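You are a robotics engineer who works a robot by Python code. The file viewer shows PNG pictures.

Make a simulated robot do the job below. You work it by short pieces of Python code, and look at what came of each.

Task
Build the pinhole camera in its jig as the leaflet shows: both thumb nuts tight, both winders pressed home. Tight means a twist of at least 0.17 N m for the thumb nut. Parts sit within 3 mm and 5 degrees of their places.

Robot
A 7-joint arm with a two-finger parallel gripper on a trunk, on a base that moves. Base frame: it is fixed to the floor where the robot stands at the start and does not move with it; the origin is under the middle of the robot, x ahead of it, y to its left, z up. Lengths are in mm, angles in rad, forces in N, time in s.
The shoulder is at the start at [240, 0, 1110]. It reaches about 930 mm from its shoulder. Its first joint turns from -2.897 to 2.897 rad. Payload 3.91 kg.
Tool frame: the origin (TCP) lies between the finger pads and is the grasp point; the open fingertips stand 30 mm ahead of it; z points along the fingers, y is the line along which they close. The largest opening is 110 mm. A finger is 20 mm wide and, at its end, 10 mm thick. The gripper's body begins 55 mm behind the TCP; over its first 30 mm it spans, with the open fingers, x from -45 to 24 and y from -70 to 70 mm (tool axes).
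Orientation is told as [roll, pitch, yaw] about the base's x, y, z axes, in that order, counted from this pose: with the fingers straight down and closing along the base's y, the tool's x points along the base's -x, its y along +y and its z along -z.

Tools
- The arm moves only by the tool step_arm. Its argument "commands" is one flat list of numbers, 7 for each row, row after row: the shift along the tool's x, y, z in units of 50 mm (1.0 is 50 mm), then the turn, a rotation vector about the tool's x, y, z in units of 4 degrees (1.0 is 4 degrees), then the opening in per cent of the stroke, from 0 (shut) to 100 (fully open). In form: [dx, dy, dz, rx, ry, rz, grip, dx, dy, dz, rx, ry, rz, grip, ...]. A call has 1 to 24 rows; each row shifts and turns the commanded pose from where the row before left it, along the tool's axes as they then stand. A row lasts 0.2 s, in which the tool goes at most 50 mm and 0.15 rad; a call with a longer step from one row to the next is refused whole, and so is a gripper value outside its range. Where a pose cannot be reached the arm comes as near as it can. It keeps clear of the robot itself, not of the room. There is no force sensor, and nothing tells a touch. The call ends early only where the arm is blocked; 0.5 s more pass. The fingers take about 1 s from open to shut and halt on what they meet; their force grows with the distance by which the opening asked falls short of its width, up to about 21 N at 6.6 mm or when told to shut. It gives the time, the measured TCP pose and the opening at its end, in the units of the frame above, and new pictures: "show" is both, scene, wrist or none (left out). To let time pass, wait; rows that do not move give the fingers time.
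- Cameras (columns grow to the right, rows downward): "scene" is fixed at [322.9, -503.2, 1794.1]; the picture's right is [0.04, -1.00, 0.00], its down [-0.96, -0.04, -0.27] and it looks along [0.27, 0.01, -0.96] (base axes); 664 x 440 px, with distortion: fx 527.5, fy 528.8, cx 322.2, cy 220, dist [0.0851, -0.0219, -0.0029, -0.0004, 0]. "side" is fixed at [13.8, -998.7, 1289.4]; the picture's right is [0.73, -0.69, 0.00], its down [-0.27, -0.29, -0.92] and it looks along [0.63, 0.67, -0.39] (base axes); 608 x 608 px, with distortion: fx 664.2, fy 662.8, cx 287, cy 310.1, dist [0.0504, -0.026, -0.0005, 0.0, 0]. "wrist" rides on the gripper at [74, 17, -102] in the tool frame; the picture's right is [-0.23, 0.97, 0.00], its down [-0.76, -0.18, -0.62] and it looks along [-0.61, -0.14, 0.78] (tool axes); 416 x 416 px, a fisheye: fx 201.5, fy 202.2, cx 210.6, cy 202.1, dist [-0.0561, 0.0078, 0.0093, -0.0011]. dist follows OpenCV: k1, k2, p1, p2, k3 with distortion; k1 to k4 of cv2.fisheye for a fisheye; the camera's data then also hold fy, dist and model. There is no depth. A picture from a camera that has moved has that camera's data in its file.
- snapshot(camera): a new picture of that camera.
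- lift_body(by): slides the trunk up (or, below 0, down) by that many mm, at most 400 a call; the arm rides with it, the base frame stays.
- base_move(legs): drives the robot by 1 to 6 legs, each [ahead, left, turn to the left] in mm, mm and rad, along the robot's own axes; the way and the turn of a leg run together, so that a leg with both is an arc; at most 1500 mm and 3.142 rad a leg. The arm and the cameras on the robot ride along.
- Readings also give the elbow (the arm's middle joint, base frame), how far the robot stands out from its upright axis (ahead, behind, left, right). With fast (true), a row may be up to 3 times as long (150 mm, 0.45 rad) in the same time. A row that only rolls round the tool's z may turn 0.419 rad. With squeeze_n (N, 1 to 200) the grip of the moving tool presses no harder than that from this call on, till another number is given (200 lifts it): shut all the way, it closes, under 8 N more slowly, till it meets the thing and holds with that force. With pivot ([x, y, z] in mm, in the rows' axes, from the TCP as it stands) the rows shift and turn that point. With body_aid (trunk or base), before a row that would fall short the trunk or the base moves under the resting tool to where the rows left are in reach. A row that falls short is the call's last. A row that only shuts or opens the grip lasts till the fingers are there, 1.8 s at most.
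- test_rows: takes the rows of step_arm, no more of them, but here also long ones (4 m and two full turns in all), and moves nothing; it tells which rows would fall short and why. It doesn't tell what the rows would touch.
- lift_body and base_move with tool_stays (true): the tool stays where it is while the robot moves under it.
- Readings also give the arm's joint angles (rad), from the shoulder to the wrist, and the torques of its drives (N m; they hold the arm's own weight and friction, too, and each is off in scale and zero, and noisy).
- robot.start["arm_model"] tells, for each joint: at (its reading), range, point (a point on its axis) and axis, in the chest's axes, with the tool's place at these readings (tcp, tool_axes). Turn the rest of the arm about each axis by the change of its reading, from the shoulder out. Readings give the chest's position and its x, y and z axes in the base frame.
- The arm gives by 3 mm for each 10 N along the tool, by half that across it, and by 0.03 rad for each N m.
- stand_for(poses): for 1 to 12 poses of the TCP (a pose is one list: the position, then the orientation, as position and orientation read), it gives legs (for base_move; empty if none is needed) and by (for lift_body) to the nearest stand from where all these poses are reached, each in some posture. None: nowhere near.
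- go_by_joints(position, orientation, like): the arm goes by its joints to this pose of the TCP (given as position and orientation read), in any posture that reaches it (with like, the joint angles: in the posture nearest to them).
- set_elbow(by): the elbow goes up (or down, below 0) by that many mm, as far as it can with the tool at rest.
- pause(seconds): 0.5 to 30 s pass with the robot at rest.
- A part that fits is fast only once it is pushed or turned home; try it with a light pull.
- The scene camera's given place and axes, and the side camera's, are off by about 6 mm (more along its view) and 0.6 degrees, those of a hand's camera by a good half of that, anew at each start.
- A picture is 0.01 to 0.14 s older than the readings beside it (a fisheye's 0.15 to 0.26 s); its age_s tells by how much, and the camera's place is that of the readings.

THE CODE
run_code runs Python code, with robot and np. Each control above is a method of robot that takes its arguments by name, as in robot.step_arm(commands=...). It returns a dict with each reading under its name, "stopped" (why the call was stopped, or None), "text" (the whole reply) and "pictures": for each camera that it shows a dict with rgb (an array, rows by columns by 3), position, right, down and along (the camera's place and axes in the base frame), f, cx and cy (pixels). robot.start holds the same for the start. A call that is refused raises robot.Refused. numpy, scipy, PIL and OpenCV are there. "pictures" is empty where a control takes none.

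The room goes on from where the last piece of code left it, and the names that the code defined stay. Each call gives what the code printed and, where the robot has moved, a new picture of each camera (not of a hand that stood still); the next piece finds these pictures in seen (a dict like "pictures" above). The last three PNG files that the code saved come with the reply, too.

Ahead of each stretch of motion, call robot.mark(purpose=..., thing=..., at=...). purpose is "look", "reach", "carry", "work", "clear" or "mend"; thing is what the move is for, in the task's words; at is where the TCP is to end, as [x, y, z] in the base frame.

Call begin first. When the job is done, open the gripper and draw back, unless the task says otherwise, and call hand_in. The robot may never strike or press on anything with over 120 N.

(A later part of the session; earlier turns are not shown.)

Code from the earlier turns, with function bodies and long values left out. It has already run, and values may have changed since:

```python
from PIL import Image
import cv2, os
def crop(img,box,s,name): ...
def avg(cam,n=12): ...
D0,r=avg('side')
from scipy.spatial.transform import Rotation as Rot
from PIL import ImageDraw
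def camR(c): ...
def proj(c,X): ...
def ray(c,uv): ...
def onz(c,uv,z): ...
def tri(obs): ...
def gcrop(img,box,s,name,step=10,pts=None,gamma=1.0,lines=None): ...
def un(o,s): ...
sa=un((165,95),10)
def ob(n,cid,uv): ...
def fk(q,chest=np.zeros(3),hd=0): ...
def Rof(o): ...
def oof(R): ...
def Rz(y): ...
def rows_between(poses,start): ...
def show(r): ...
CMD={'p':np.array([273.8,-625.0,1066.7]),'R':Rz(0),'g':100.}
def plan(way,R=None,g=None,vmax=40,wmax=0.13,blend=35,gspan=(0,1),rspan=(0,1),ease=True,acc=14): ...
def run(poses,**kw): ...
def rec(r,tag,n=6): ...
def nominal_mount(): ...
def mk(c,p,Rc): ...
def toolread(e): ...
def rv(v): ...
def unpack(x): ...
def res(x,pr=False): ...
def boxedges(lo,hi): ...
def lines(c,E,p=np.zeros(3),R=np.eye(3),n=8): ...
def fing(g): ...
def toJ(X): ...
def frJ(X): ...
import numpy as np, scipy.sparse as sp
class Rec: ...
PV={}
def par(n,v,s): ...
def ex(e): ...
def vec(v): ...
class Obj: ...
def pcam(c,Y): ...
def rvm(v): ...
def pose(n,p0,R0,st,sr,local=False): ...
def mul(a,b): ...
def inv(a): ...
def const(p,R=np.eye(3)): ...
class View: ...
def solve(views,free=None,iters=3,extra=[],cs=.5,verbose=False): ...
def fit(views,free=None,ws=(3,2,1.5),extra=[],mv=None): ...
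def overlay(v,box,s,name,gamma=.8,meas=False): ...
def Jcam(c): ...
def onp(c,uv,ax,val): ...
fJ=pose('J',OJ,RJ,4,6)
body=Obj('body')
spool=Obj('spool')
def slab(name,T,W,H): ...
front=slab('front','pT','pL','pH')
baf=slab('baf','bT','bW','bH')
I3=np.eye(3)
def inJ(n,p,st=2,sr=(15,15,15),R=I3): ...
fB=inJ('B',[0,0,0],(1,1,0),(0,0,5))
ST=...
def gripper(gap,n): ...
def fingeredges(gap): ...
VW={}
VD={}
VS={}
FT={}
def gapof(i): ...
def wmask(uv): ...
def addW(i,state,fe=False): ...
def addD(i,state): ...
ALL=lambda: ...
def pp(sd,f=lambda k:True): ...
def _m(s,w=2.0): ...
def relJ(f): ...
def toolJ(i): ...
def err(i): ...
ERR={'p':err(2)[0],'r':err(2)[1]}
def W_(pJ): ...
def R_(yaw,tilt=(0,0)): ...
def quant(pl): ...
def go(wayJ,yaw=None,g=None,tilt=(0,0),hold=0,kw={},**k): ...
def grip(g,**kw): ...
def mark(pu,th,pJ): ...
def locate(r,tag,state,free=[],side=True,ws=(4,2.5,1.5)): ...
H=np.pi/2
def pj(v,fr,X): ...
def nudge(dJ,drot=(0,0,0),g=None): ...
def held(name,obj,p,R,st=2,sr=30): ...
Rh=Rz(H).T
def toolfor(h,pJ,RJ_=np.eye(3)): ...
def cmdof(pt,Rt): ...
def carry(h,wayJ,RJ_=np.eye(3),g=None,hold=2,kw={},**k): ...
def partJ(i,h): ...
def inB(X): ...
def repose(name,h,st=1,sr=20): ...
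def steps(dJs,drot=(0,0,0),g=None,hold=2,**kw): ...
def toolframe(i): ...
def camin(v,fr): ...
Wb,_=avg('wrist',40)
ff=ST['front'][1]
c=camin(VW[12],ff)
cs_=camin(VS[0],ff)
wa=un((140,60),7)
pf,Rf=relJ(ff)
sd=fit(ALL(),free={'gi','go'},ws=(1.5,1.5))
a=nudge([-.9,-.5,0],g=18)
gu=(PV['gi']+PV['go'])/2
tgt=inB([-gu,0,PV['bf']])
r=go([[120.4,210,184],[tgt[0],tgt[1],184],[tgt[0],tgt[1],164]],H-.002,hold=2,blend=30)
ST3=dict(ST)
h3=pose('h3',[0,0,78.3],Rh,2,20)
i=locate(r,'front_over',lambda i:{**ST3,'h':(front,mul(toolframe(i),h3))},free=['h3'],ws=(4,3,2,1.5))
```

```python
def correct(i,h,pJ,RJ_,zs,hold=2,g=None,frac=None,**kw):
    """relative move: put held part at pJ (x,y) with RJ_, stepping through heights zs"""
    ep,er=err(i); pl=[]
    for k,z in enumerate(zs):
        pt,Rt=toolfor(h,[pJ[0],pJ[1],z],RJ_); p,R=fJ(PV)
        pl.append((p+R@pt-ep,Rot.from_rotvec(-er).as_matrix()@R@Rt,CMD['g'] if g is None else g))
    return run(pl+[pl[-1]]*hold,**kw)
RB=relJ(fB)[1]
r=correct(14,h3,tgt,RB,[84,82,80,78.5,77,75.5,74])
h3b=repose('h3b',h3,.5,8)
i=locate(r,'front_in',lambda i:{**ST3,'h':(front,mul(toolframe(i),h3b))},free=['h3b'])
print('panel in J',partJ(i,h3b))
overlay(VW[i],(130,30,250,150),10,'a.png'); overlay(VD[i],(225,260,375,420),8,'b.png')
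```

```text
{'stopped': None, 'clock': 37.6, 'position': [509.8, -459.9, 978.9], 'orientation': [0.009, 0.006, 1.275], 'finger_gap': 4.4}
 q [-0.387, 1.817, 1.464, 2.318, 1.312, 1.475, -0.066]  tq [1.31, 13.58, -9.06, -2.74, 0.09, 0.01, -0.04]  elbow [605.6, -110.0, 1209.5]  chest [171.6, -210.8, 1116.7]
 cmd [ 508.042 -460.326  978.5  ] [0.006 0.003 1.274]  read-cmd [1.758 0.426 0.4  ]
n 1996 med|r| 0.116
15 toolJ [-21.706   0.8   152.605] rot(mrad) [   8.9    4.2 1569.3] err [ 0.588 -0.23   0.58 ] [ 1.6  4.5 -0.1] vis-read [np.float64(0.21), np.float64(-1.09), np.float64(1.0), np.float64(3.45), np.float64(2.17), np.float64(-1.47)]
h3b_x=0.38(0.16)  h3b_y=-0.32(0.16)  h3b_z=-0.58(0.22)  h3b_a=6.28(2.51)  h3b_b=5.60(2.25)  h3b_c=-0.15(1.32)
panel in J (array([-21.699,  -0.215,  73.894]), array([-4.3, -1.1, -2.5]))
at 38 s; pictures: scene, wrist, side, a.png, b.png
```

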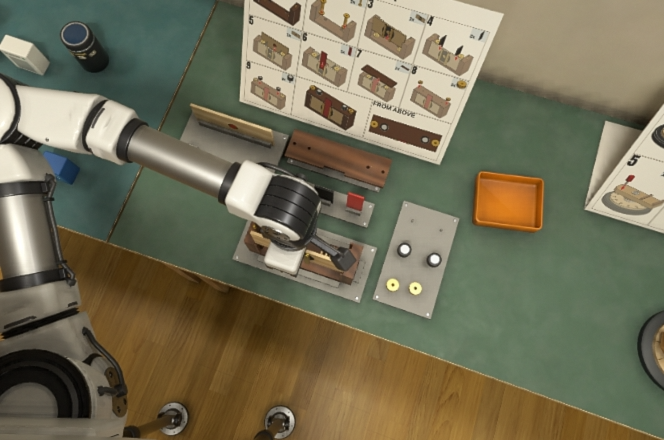

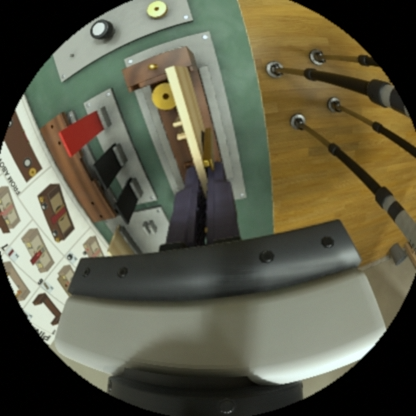

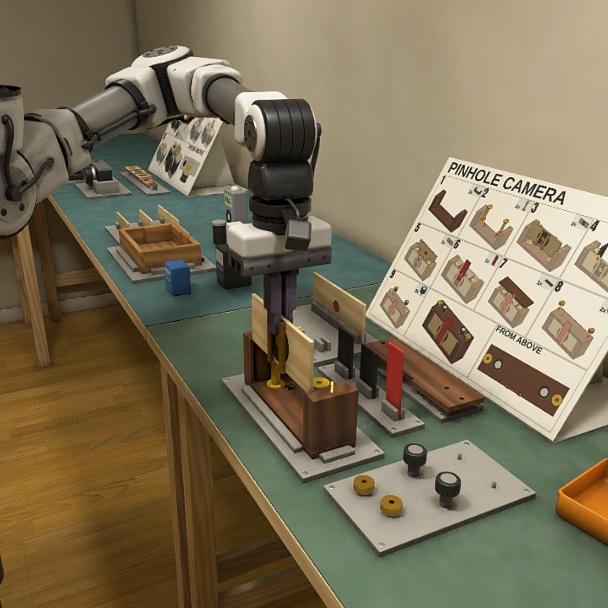

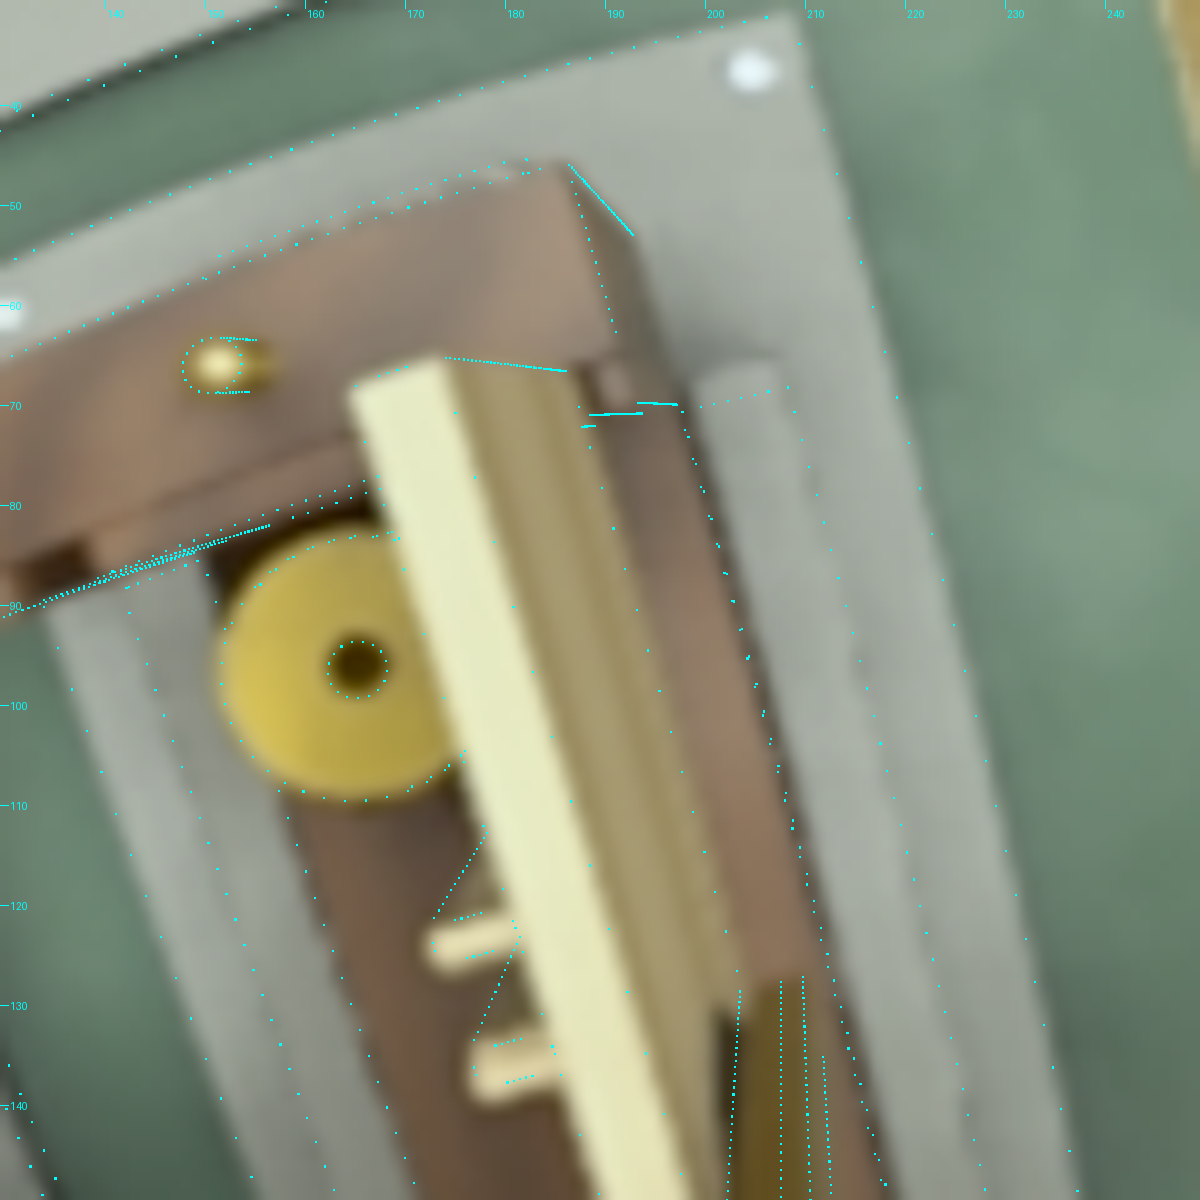

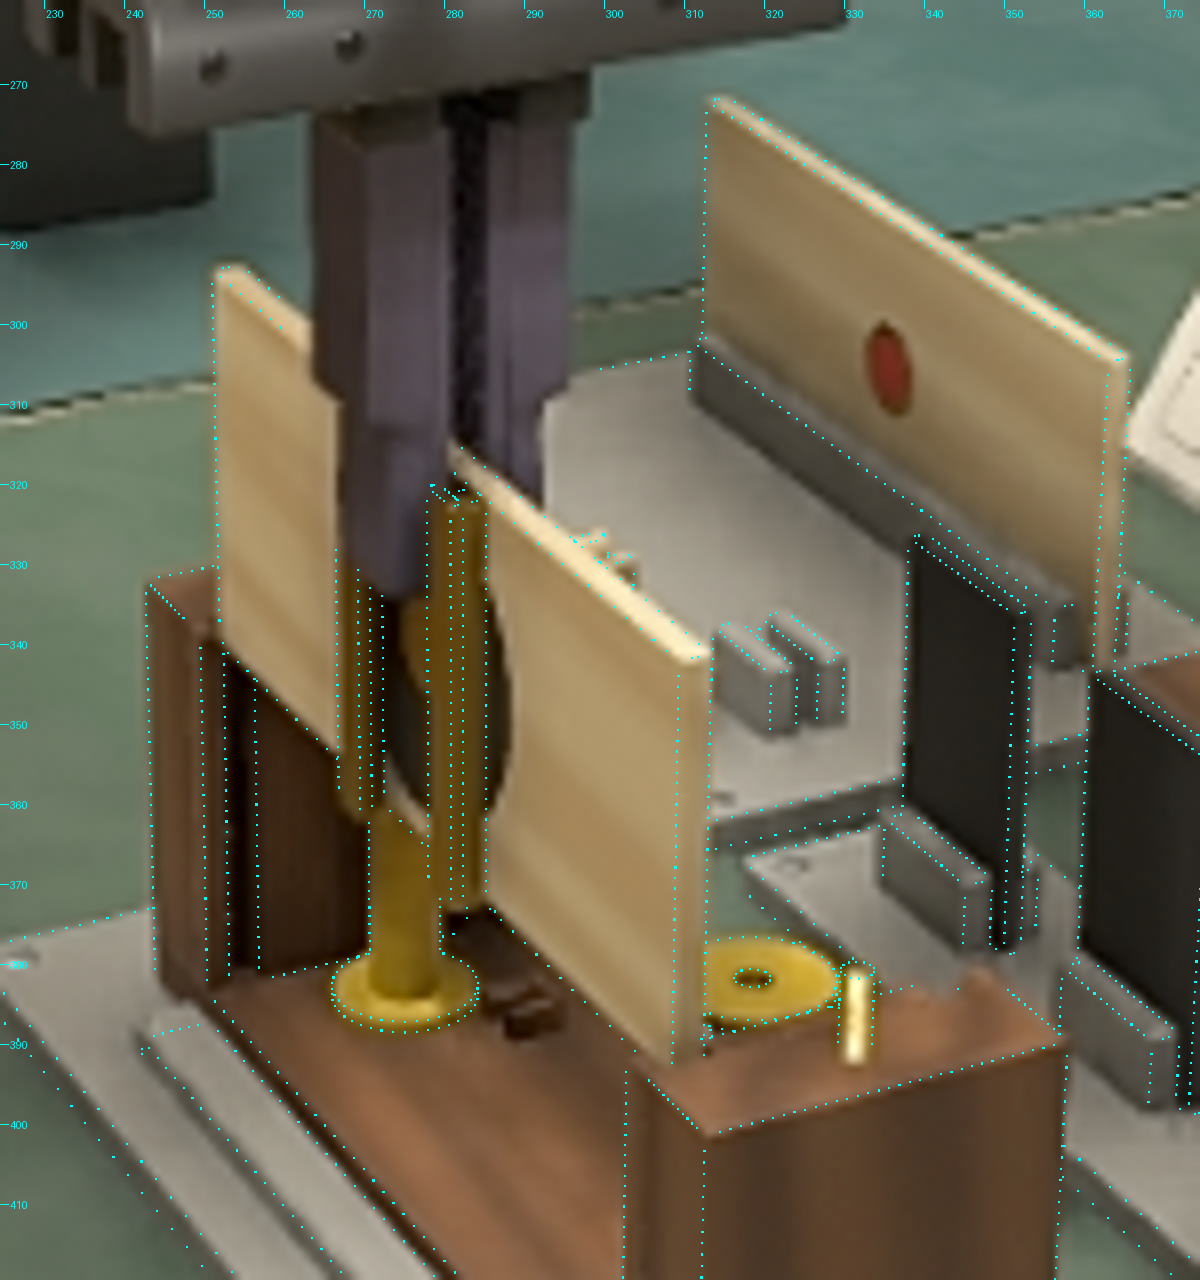

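```python
zs=[-3,-8,-15,-24,-34,-44,-52,-58,-62,-64,-65]
p_,R_J=fJ(PV)
r=steps([[-.5,.4,z] for z in zs],drot=(.002,0,0))
h3c=repose('h3c',h3b,.7,8)
i=locate(r,'front_down',lambda i:{**ST3,'h':(front,mul(toolframe(i),h3c))},free=['h3c'])
print('panel in J',partJ(i,h3c))
overlay(VW[i],(110,30,290,230),7,'a.png'); overlay(VD[i],(225,300,375,460),8,'b.png')
```

```text
{'stopped': None, 'clock': 40.3, 'position': [507.1, -459.3, 914.7], 'orientation': [0.001, 0.0, 1.275], 'finger_gap': 4.4}
 q [-0.358, 1.754, 1.637, 2.342, 1.48, 1.396, -0.105]  tq [0.61, 13.68, -7.77, -1.48, -0.05, 0.13, 0.09]  elbow [614.3, -120.7, 1180.4]  chest [171.4, -210.9, 1116.8]
 cmd [ 507.615 -459.68   913.501] [0.006 0.001 1.274]  read-cmd [-0.515  0.38   1.199]
n 1923 med|r| 0.162
16 toolJ [-22.388   0.989  88.642] rot(mrad) [   4.4    6.1 1568.9] err [ 0.355 -0.381  1.617] [-3.4  1.4 -0.5] vis-read [np.float64(0.78), np.float64(-0.64), np.float64(0.88), np.float64(-2.48), np.float64(3.27), np.float64(-0.73)]
h3c_x=-0.36(0.19)  h3c_y=-0.36(0.22)  h3c_z=0.18(0.23)  h3c_a=5.87(2.96)  h3c_b=-4.85(2.61)  h3c_c=-1.83(2.07)
panel in J (array([-21.675,   0.18 ,   9.75 ]), array([ -1.4, -11.4,  -1. ]))
at 40 s; pictures: scene, wrist, side, a.png, b.png
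```

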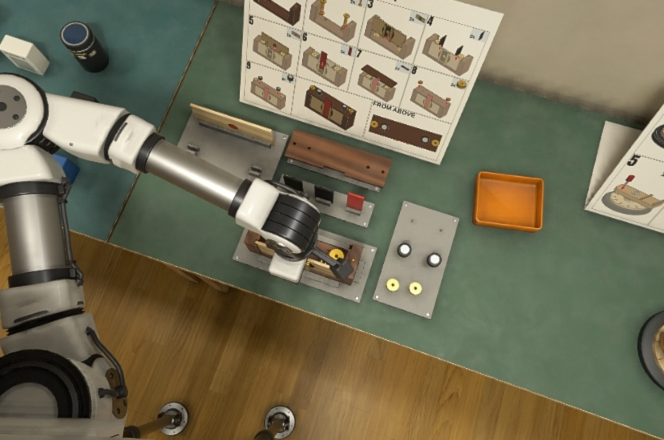

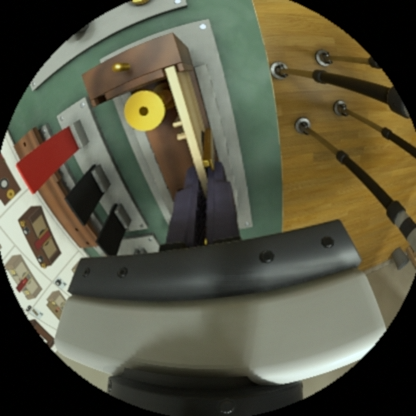

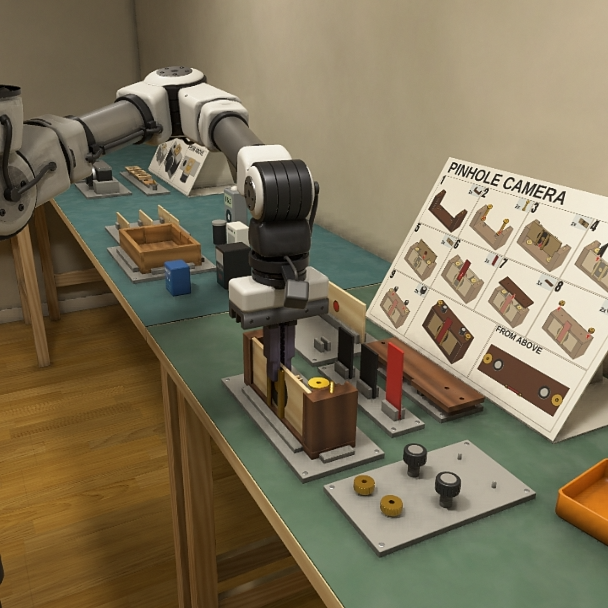

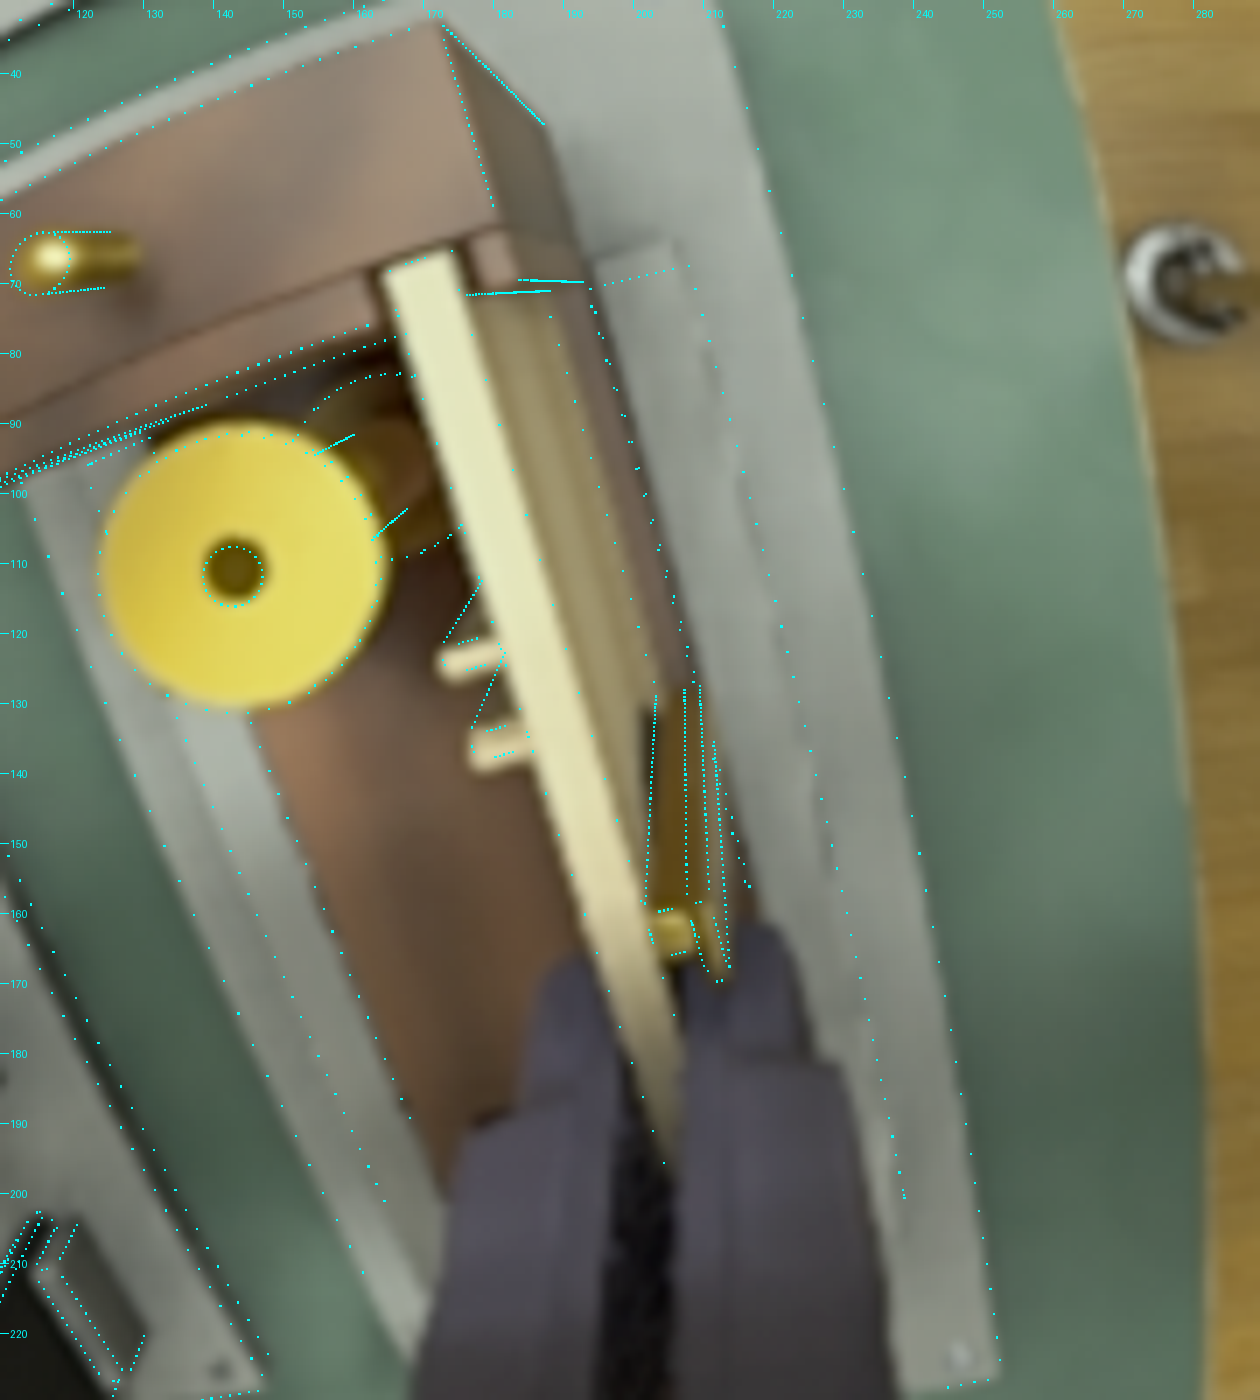

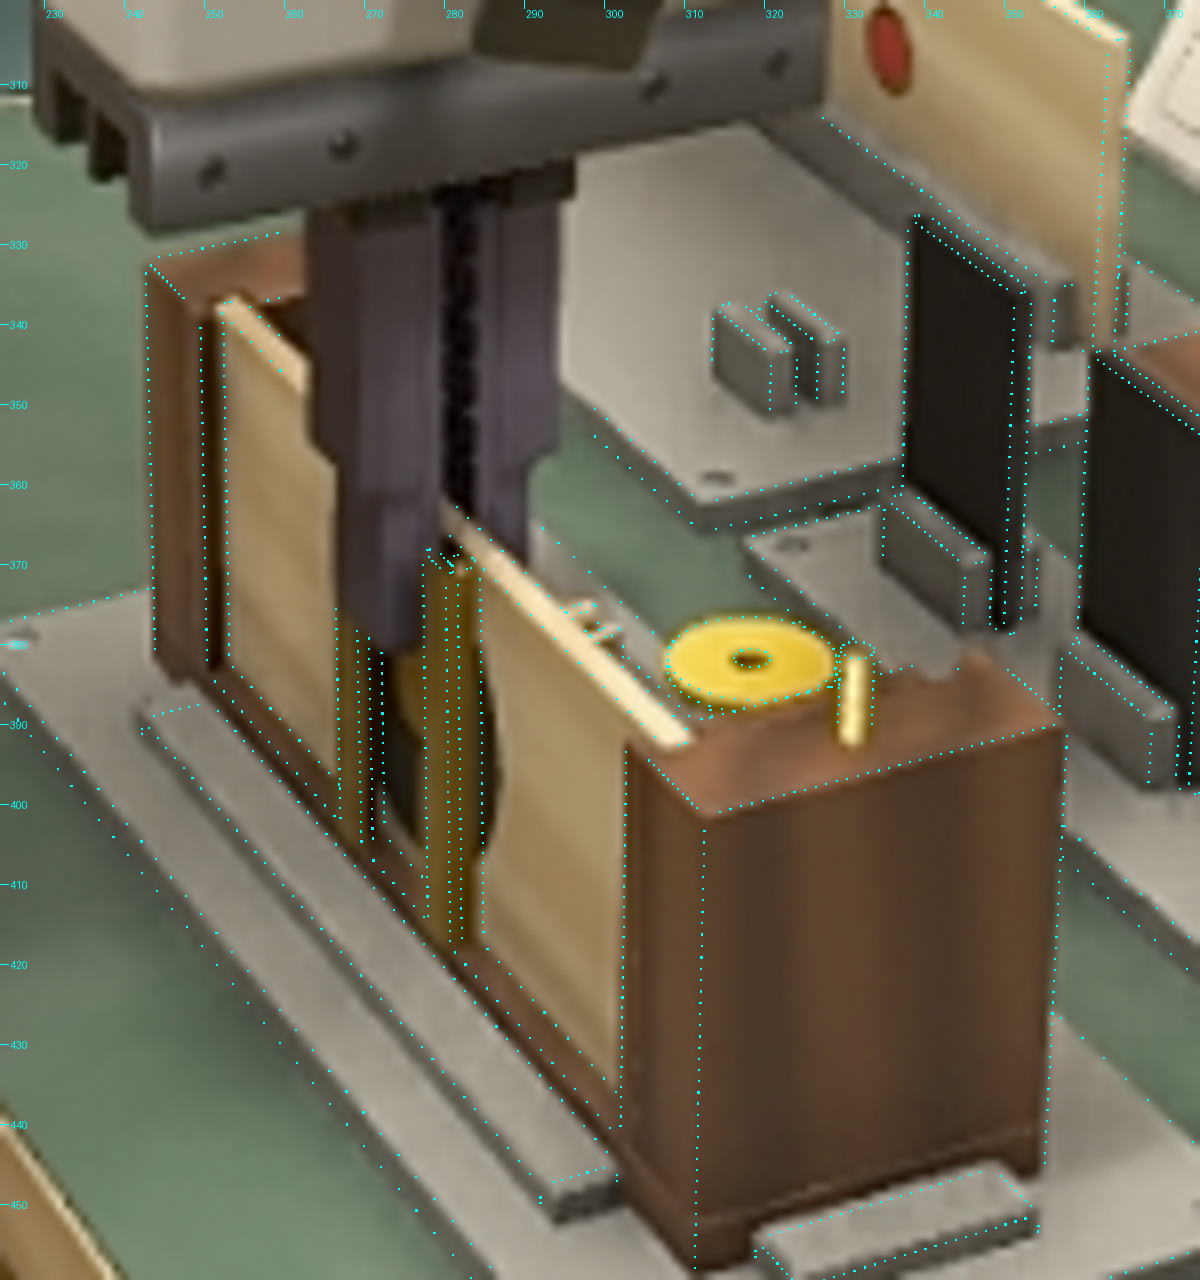

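```python
def ortho(view,fr,z,ur,vr,s=20,gamma=.7,pic=None):
    c=camin(view,fr); us=np.arange(ur[1],ur[0],-1/s); vs=np.arange(vr[1],vr[0],-1/s)
    U,V=np.meshgrid(us,vs,indexing='ij'); uv=proj(c,np.c_[U.ravel(),V.ravel(),np.full(U.size,z)]).astype(np.float32).reshape(U.shape+(2,))
    im=cv2.remap(view.pic['rgb'],uv[...,0],uv[...,1],cv2.INTER_CUBIC); im=Image.fromarray((255*(im/255.)**gamma).astype(np.uint8)); d=ImageDraw.Draw(im)
    for u in range(int(np.ceil(ur[0]/5))*5,int(ur[1])+1,5): y=(ur[1]-u)*s; d.line([0,y,10,y],fill='cyan'); d.text((12,y-5),str(u),fill='cyan')
    for v in range(int(np.ceil(vr[0]/5))*5,int(vr[1])+1,5): x_=(vr[1]-v)*s; d.line([x_,0,x_,10],fill='cyan'); d.text((x_+2,10),str(v),fill='cyan')
    return im
def hcat(ims,name):
    W=sum(i.width for i in ims);Hh=max(i.height for i in ims);o=Image.new('RGB',(W,Hh));x_=0
    for i in ims:o.paste(i,(x_,0));x_+=i.width
    o.save(name);return o
hcat([ortho(v,fB,13.5,(0,30),(30,56),18) for v in(VW[5],VW[6],VS[0])],'a.png')
hcat([ortho(v,fB,13.5,(0,30),(-56,-30),18) for v in(VW[5],VW[6],VS[0])],'b.png')
gcrop(D0['rgb'],(278,375,300,395),40,'c.png',step=2,gamma=.7)
```

```text
at 40 s; pictures: a.png, b.png, c.png
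```

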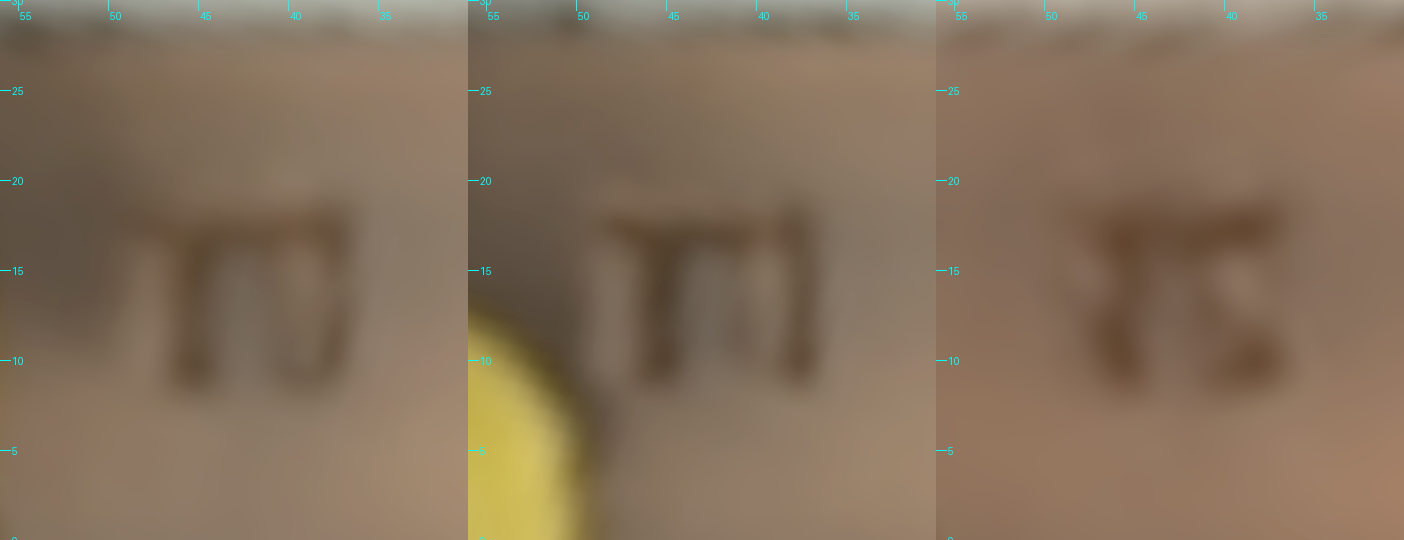

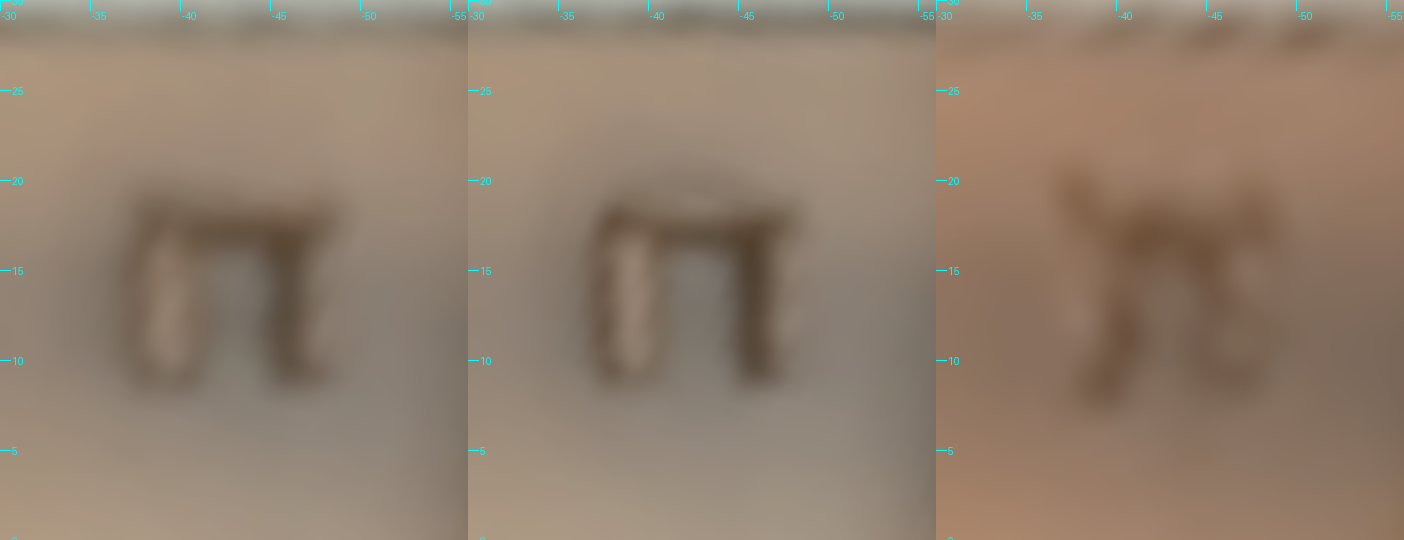

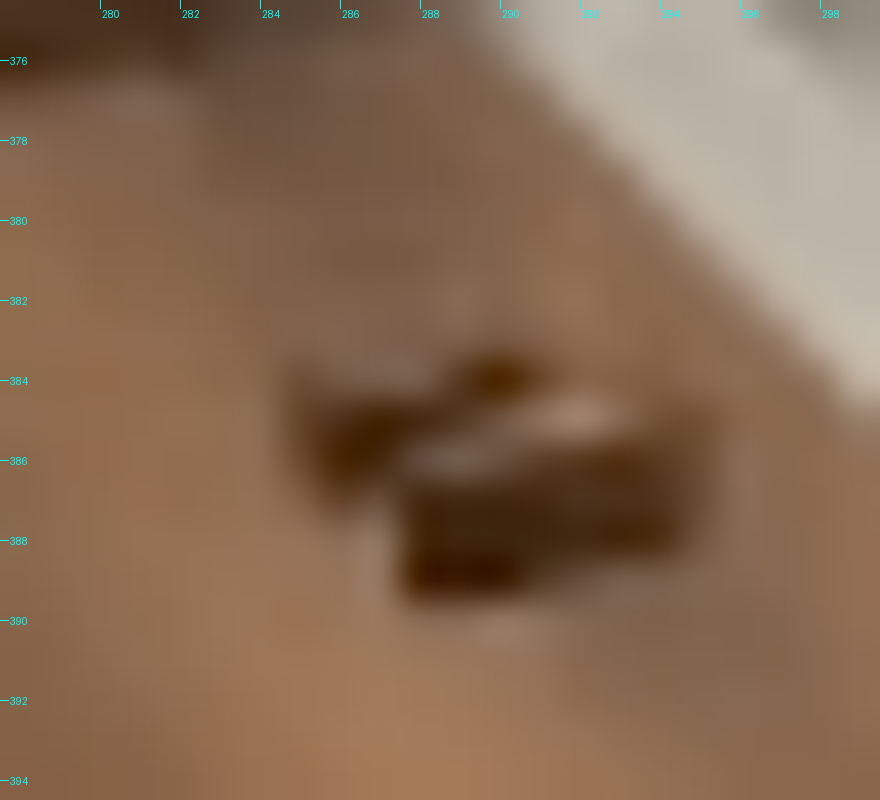

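```python
mark('clear','front panel',[-22,1,130])
r=grip(18)
mark('reach','baffle',[110.4,60.4,91])
ERR.update(p=np.array([0,-.7,.6]),r=np.array([-.002,.001,-.001]))
r=go([[-22.3,1,135],[110.4,60.4,135],[110.4,60.4,91.5]],H,hold=2,blend=25,vmax=35,acc=12,rspan=(.2,.8))
REL={'sp1':(spool,pose('sp1R',[0,60,9.85],I3,(.6,.6,.2),(15,15,0))),'sp2':(spool,pose('sp2R',[0,-60,9.85],I3,(.6,.6,.2),(15,15,0))),
     'front':(front,pose('frR',[-22.4,0,9.85],I3,(.5,.6,.5),(3,10,3)))}
def epoch(name,st=.7,sr=4):
    global fB
    fB=mul(fJ,pose(name,*relJ(fB),(st,st,0),(0,0,sr)))
    ST['body']=(body,fB)
    for k,(o,f) in REL.items(): ST[k]=(o,mul(fB,f))
epoch('B2')
i=locate(r,'b1_at',ST,free=['B2','sp1R','sp2R','frR','b1','b2'])
print(relJ(fB)[0],relJ(mul(ST['b1'][1],const([0,0,64])))[0])
overlay(VW[i],(110,20,380,250),5,'a.png'); overlay(VD[i],(225,280,415,460),7,'b.png')
```

```text
{'stopped': None, 'clock': 41.3, 'position': [507.4, -460.2, 914.6], 'orientation': [0.001, 0.0, 1.275], 'finger_gap': 20.3}
 q [-0.358, 1.752, 1.639, 2.342, 1.482, 1.395, -0.105]  tq [1.15, 13.74, -8.56, -1.42, -0.02, 0.12, -0.02]  elbow [614.3, -120.7, 1180.4]  chest [171.5, -210.9, 1116.7]
 cmd [ 507.615 -459.68   913.501] [0.006 0.001 1.274]  read-cmd [-0.215 -0.52   1.099]
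{'stopped': None, 'clock': 43.7, 'position': [652.1, -440.8, 918.6], 'orientation': [0.0, -0.001, 1.274], 'finger_gap': 20.3}
 q [-0.456, 1.719, 1.649, 2.007, 1.47, 1.438, 0.328]  tq [1.39, 16.24, -9.43, -1.3, 0.12, 0.03, -0.08]  elbow [607.1, -85.9, 1165.0]  chest [171.5, -210.9, 1116.7]
 cmd [ 652.302 -441.167  917.265] [ 0.001 -0.004  1.277]  read-cmd [-0.202  0.367  1.335]
n 2184 med|r| 0.11
17 toolJ [110.376  60.672  89.661] rot(mrad) [  -0.7    1.6 1568.4] err [ 0.054 -0.43  -1.239] [-3.7  0.8 -3.4] vis-read [np.float64(0.64), np.float64(-0.75), np.float64(-1.32), np.float64(-0.6), np.float64(0.74), np.float64(-0.55)]
b1_x=0.01(0.18)  b1_y=0.53(0.19)  b1_z=0.00(0.01)  b1_a=0.45(1.92)  b1_b=-5.57(3.23)  b1_c=3.63(4.18)  b2_x=-0.78(0.23)  b2_y=0.28(0.14)  b2_z=0.00(0.01)  b2_a=-0.15(1.73)  b2_b=6.62(3.86)  b2_c=3.31(6.04)  sp1R_x=0.25(0.24)  sp1R_y=0.34(0.24)  sp1R_z=0.12(0.13)  sp1R_a=-3.73(4.44)  sp1R_b=1.06(4.48)  sp2R_x=-0.07(0.47)  sp2R_y=0.13(0.26)  sp2R_z=0.04(0.18)  sp2R_a=-4.40(6.68)  sp2R_b=0.25(8.29)  frR_x=0.84(0.20)  frR_y=0.42(0.26)  frR_z=0.22(0.12)  frR_a=-0.04(1.64)  frR_b=-16.07(3.21)  frR_c=0.51(1.88)  B2_x=-0.62(0.07)  B2_y=-0.55(0.11)  B2_c=-0.01(0.69)
[-0.348 -0.258 -0.   ] [110.251  60.496  63.999]
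at 44 s; pictures: scene, wrist, side, a.png, b.png
```

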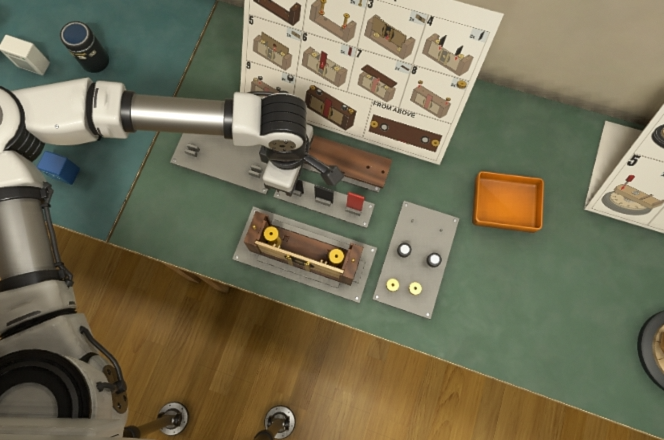

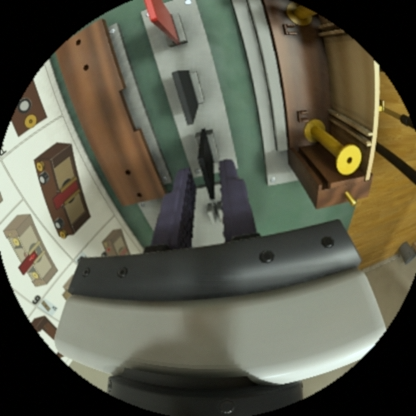

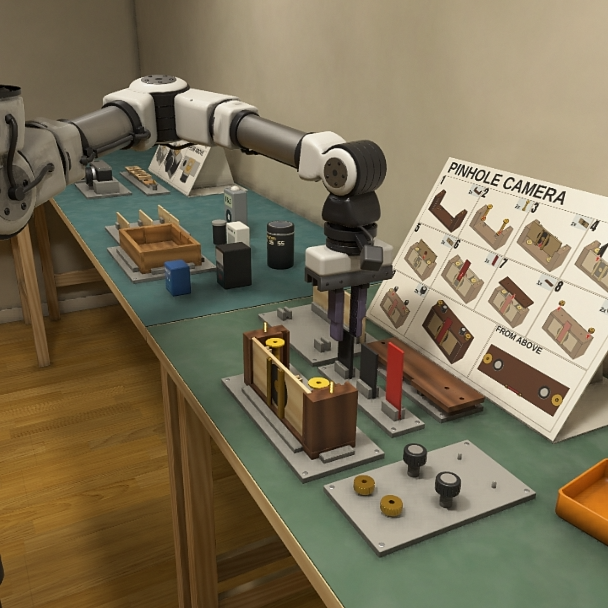

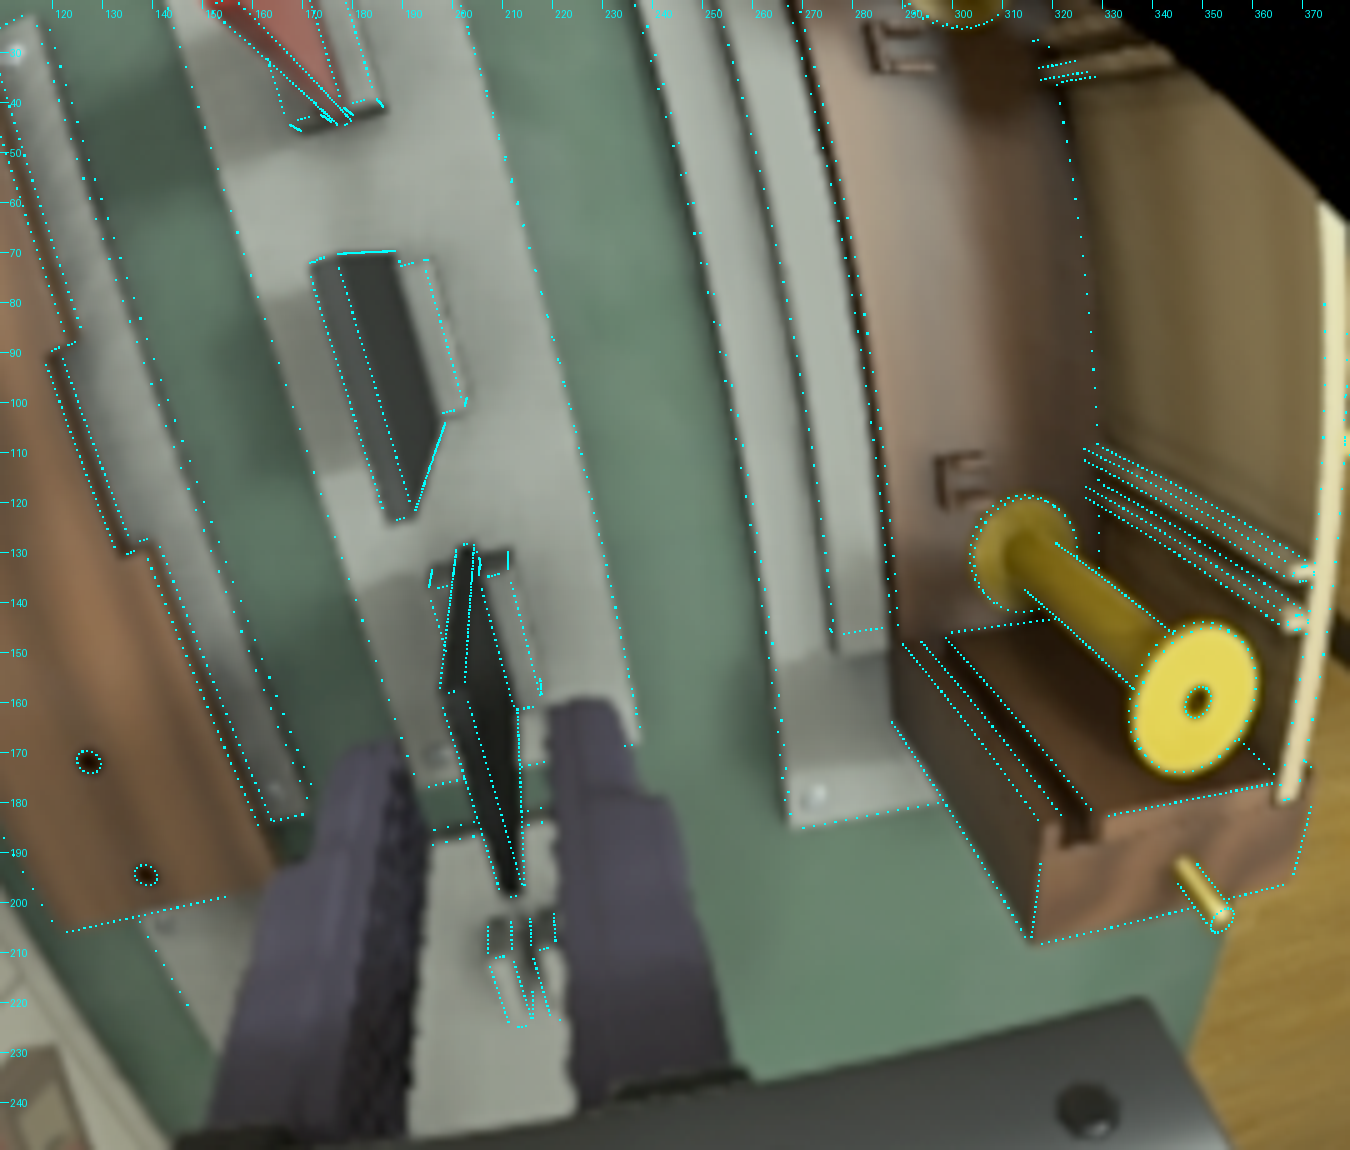

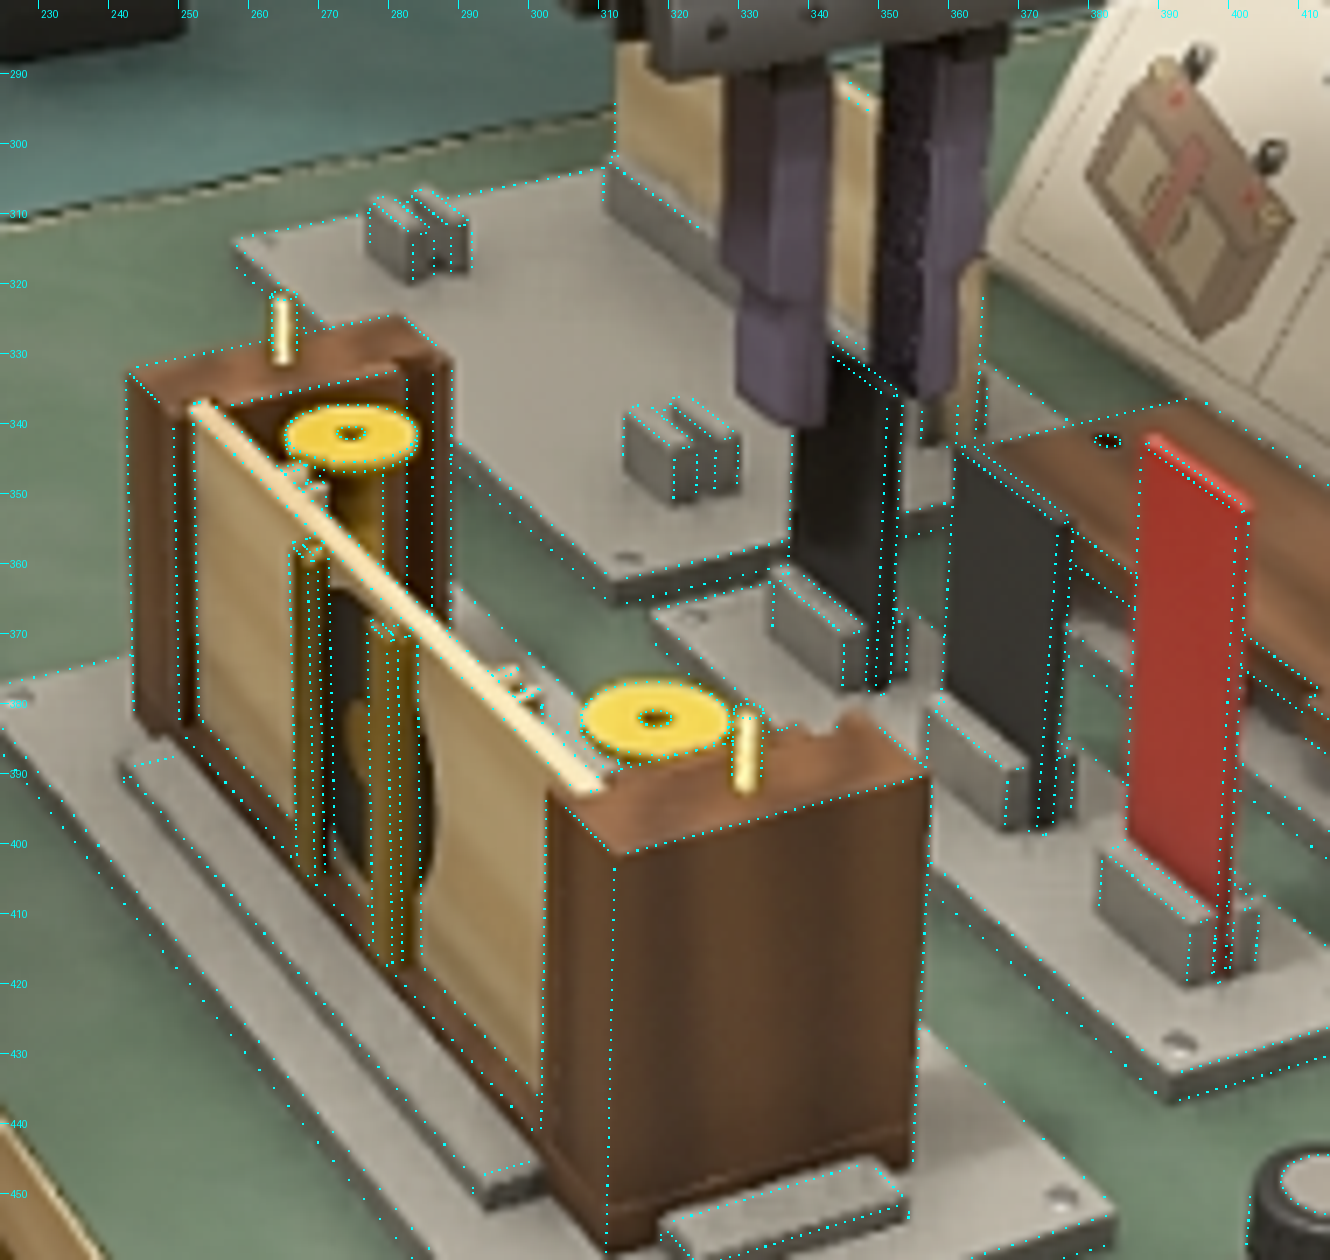

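```python
a=nudge([0,0,1.2],g=12); r=run([a,(a[0],a[1],0)])
Rm90=Rot.from_euler('z',-H).as_matrix()
tb=inB([-1.6,43,PV['bf']]); print(tb)
mark('carry','baffle',[tb[0],tb[1],106])
ERR.update(p=np.array([0,-.5,0]),r=np.array([-.002,.001,-.001]))
r=go([[110.4,60.5,185],[tb[0],tb[1],185],[tb[0],tb[1],175]],0,hold=2,blend=30,rspan=(.15,.92))
ST4=dict(ST); del ST4['b1']
h4=pose('h4',[0,0,91],Rh,2,30)
i=locate(r,'b1_over',lambda i:{**ST4,'h':(baf,mul(toolframe(i),h4))},free=['h4'],ws=(4,3,2,1.5))
def partin(i,h,fr,R0_=I3):
    p,R=mul(inv(fr),mul(FT[i],h))(PV); return p,(Rot.from_matrix(R@R0_.T).as_rotvec()*1e3).round(1)
print('baffle in body',partin(i,h4,fB,Rm90))
overlay(VW[i],(130,70,290,230),8,'a.png'); overlay(VD[i],(225,240,375,420),7,'b.png')
```

```text
{'stopped': None, 'clock': 44.6, 'position': [652.5, -440.7, 919.1], 'orientation': [0.0, -0.001, 1.274], 'finger_gap': 2.9}
 q [-0.456, 1.719, 1.648, 2.007, 1.468, 1.44, 0.328]  tq [1.09, 16.37, -9.83, -1.61, 0.03, 0.11, 0.0]  elbow [603.4, -83.2, 1165.0]  chest [171.5, -210.9, 1116.7]
 cmd [ 652.303 -441.17   918.465] [ 0.001 -0.004  1.277]  read-cmd [0.197 0.47  0.635]
[-1.839 42.746  9.831]
{'stopped': None, 'clock': 48.7, 'position': [537.3, -427.2, 1001.1], 'orientation': [0.004, -0.001, -0.293], 'finger_gap': 2.9}
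 q [-0.496, 1.707, 1.347, 2.306, 1.319, 1.646, 1.599]  tq [1.33, 14.47, -8.72, -1.97, -0.01, 0.11, -0.01]  elbow [601.1, -70.0, 1172.5]  chest [171.5, -210.9, 1116.3]
 cmd [ 539.866 -425.748 1001.506] [ 0.004  0.001 -0.294]  read-cmd [-2.566 -1.452 -0.406]
n 2128 med|r| 0.11
18 toolJ [ -2.934  43.483 174.515] rot(mrad) [-0.4 -0.2 -0.3] err [-0.833  0.525 -0.483] [-2.5  1.  -1.3] vis-read [np.float64(-0.5), np.float64(1.25), np.float64(-0.68), np.float64(-0.69), np.float64(0.62), np.float64(-3.5)]
h4_x=0.69(0.32)  h4_y=-0.11(0.12)  h4_z=-0.22(0.25)  h4_a=1.43(3.79)  h4_b=9.50(7.48)  h4_c=7.60(9.79)
baffle in body (array([-3.373, 43.584, 83.74 ]), array([-1.9,  9.3, -5.4]))
at 49 s; pictures: scene, wrist, side, a.png, b.png
```

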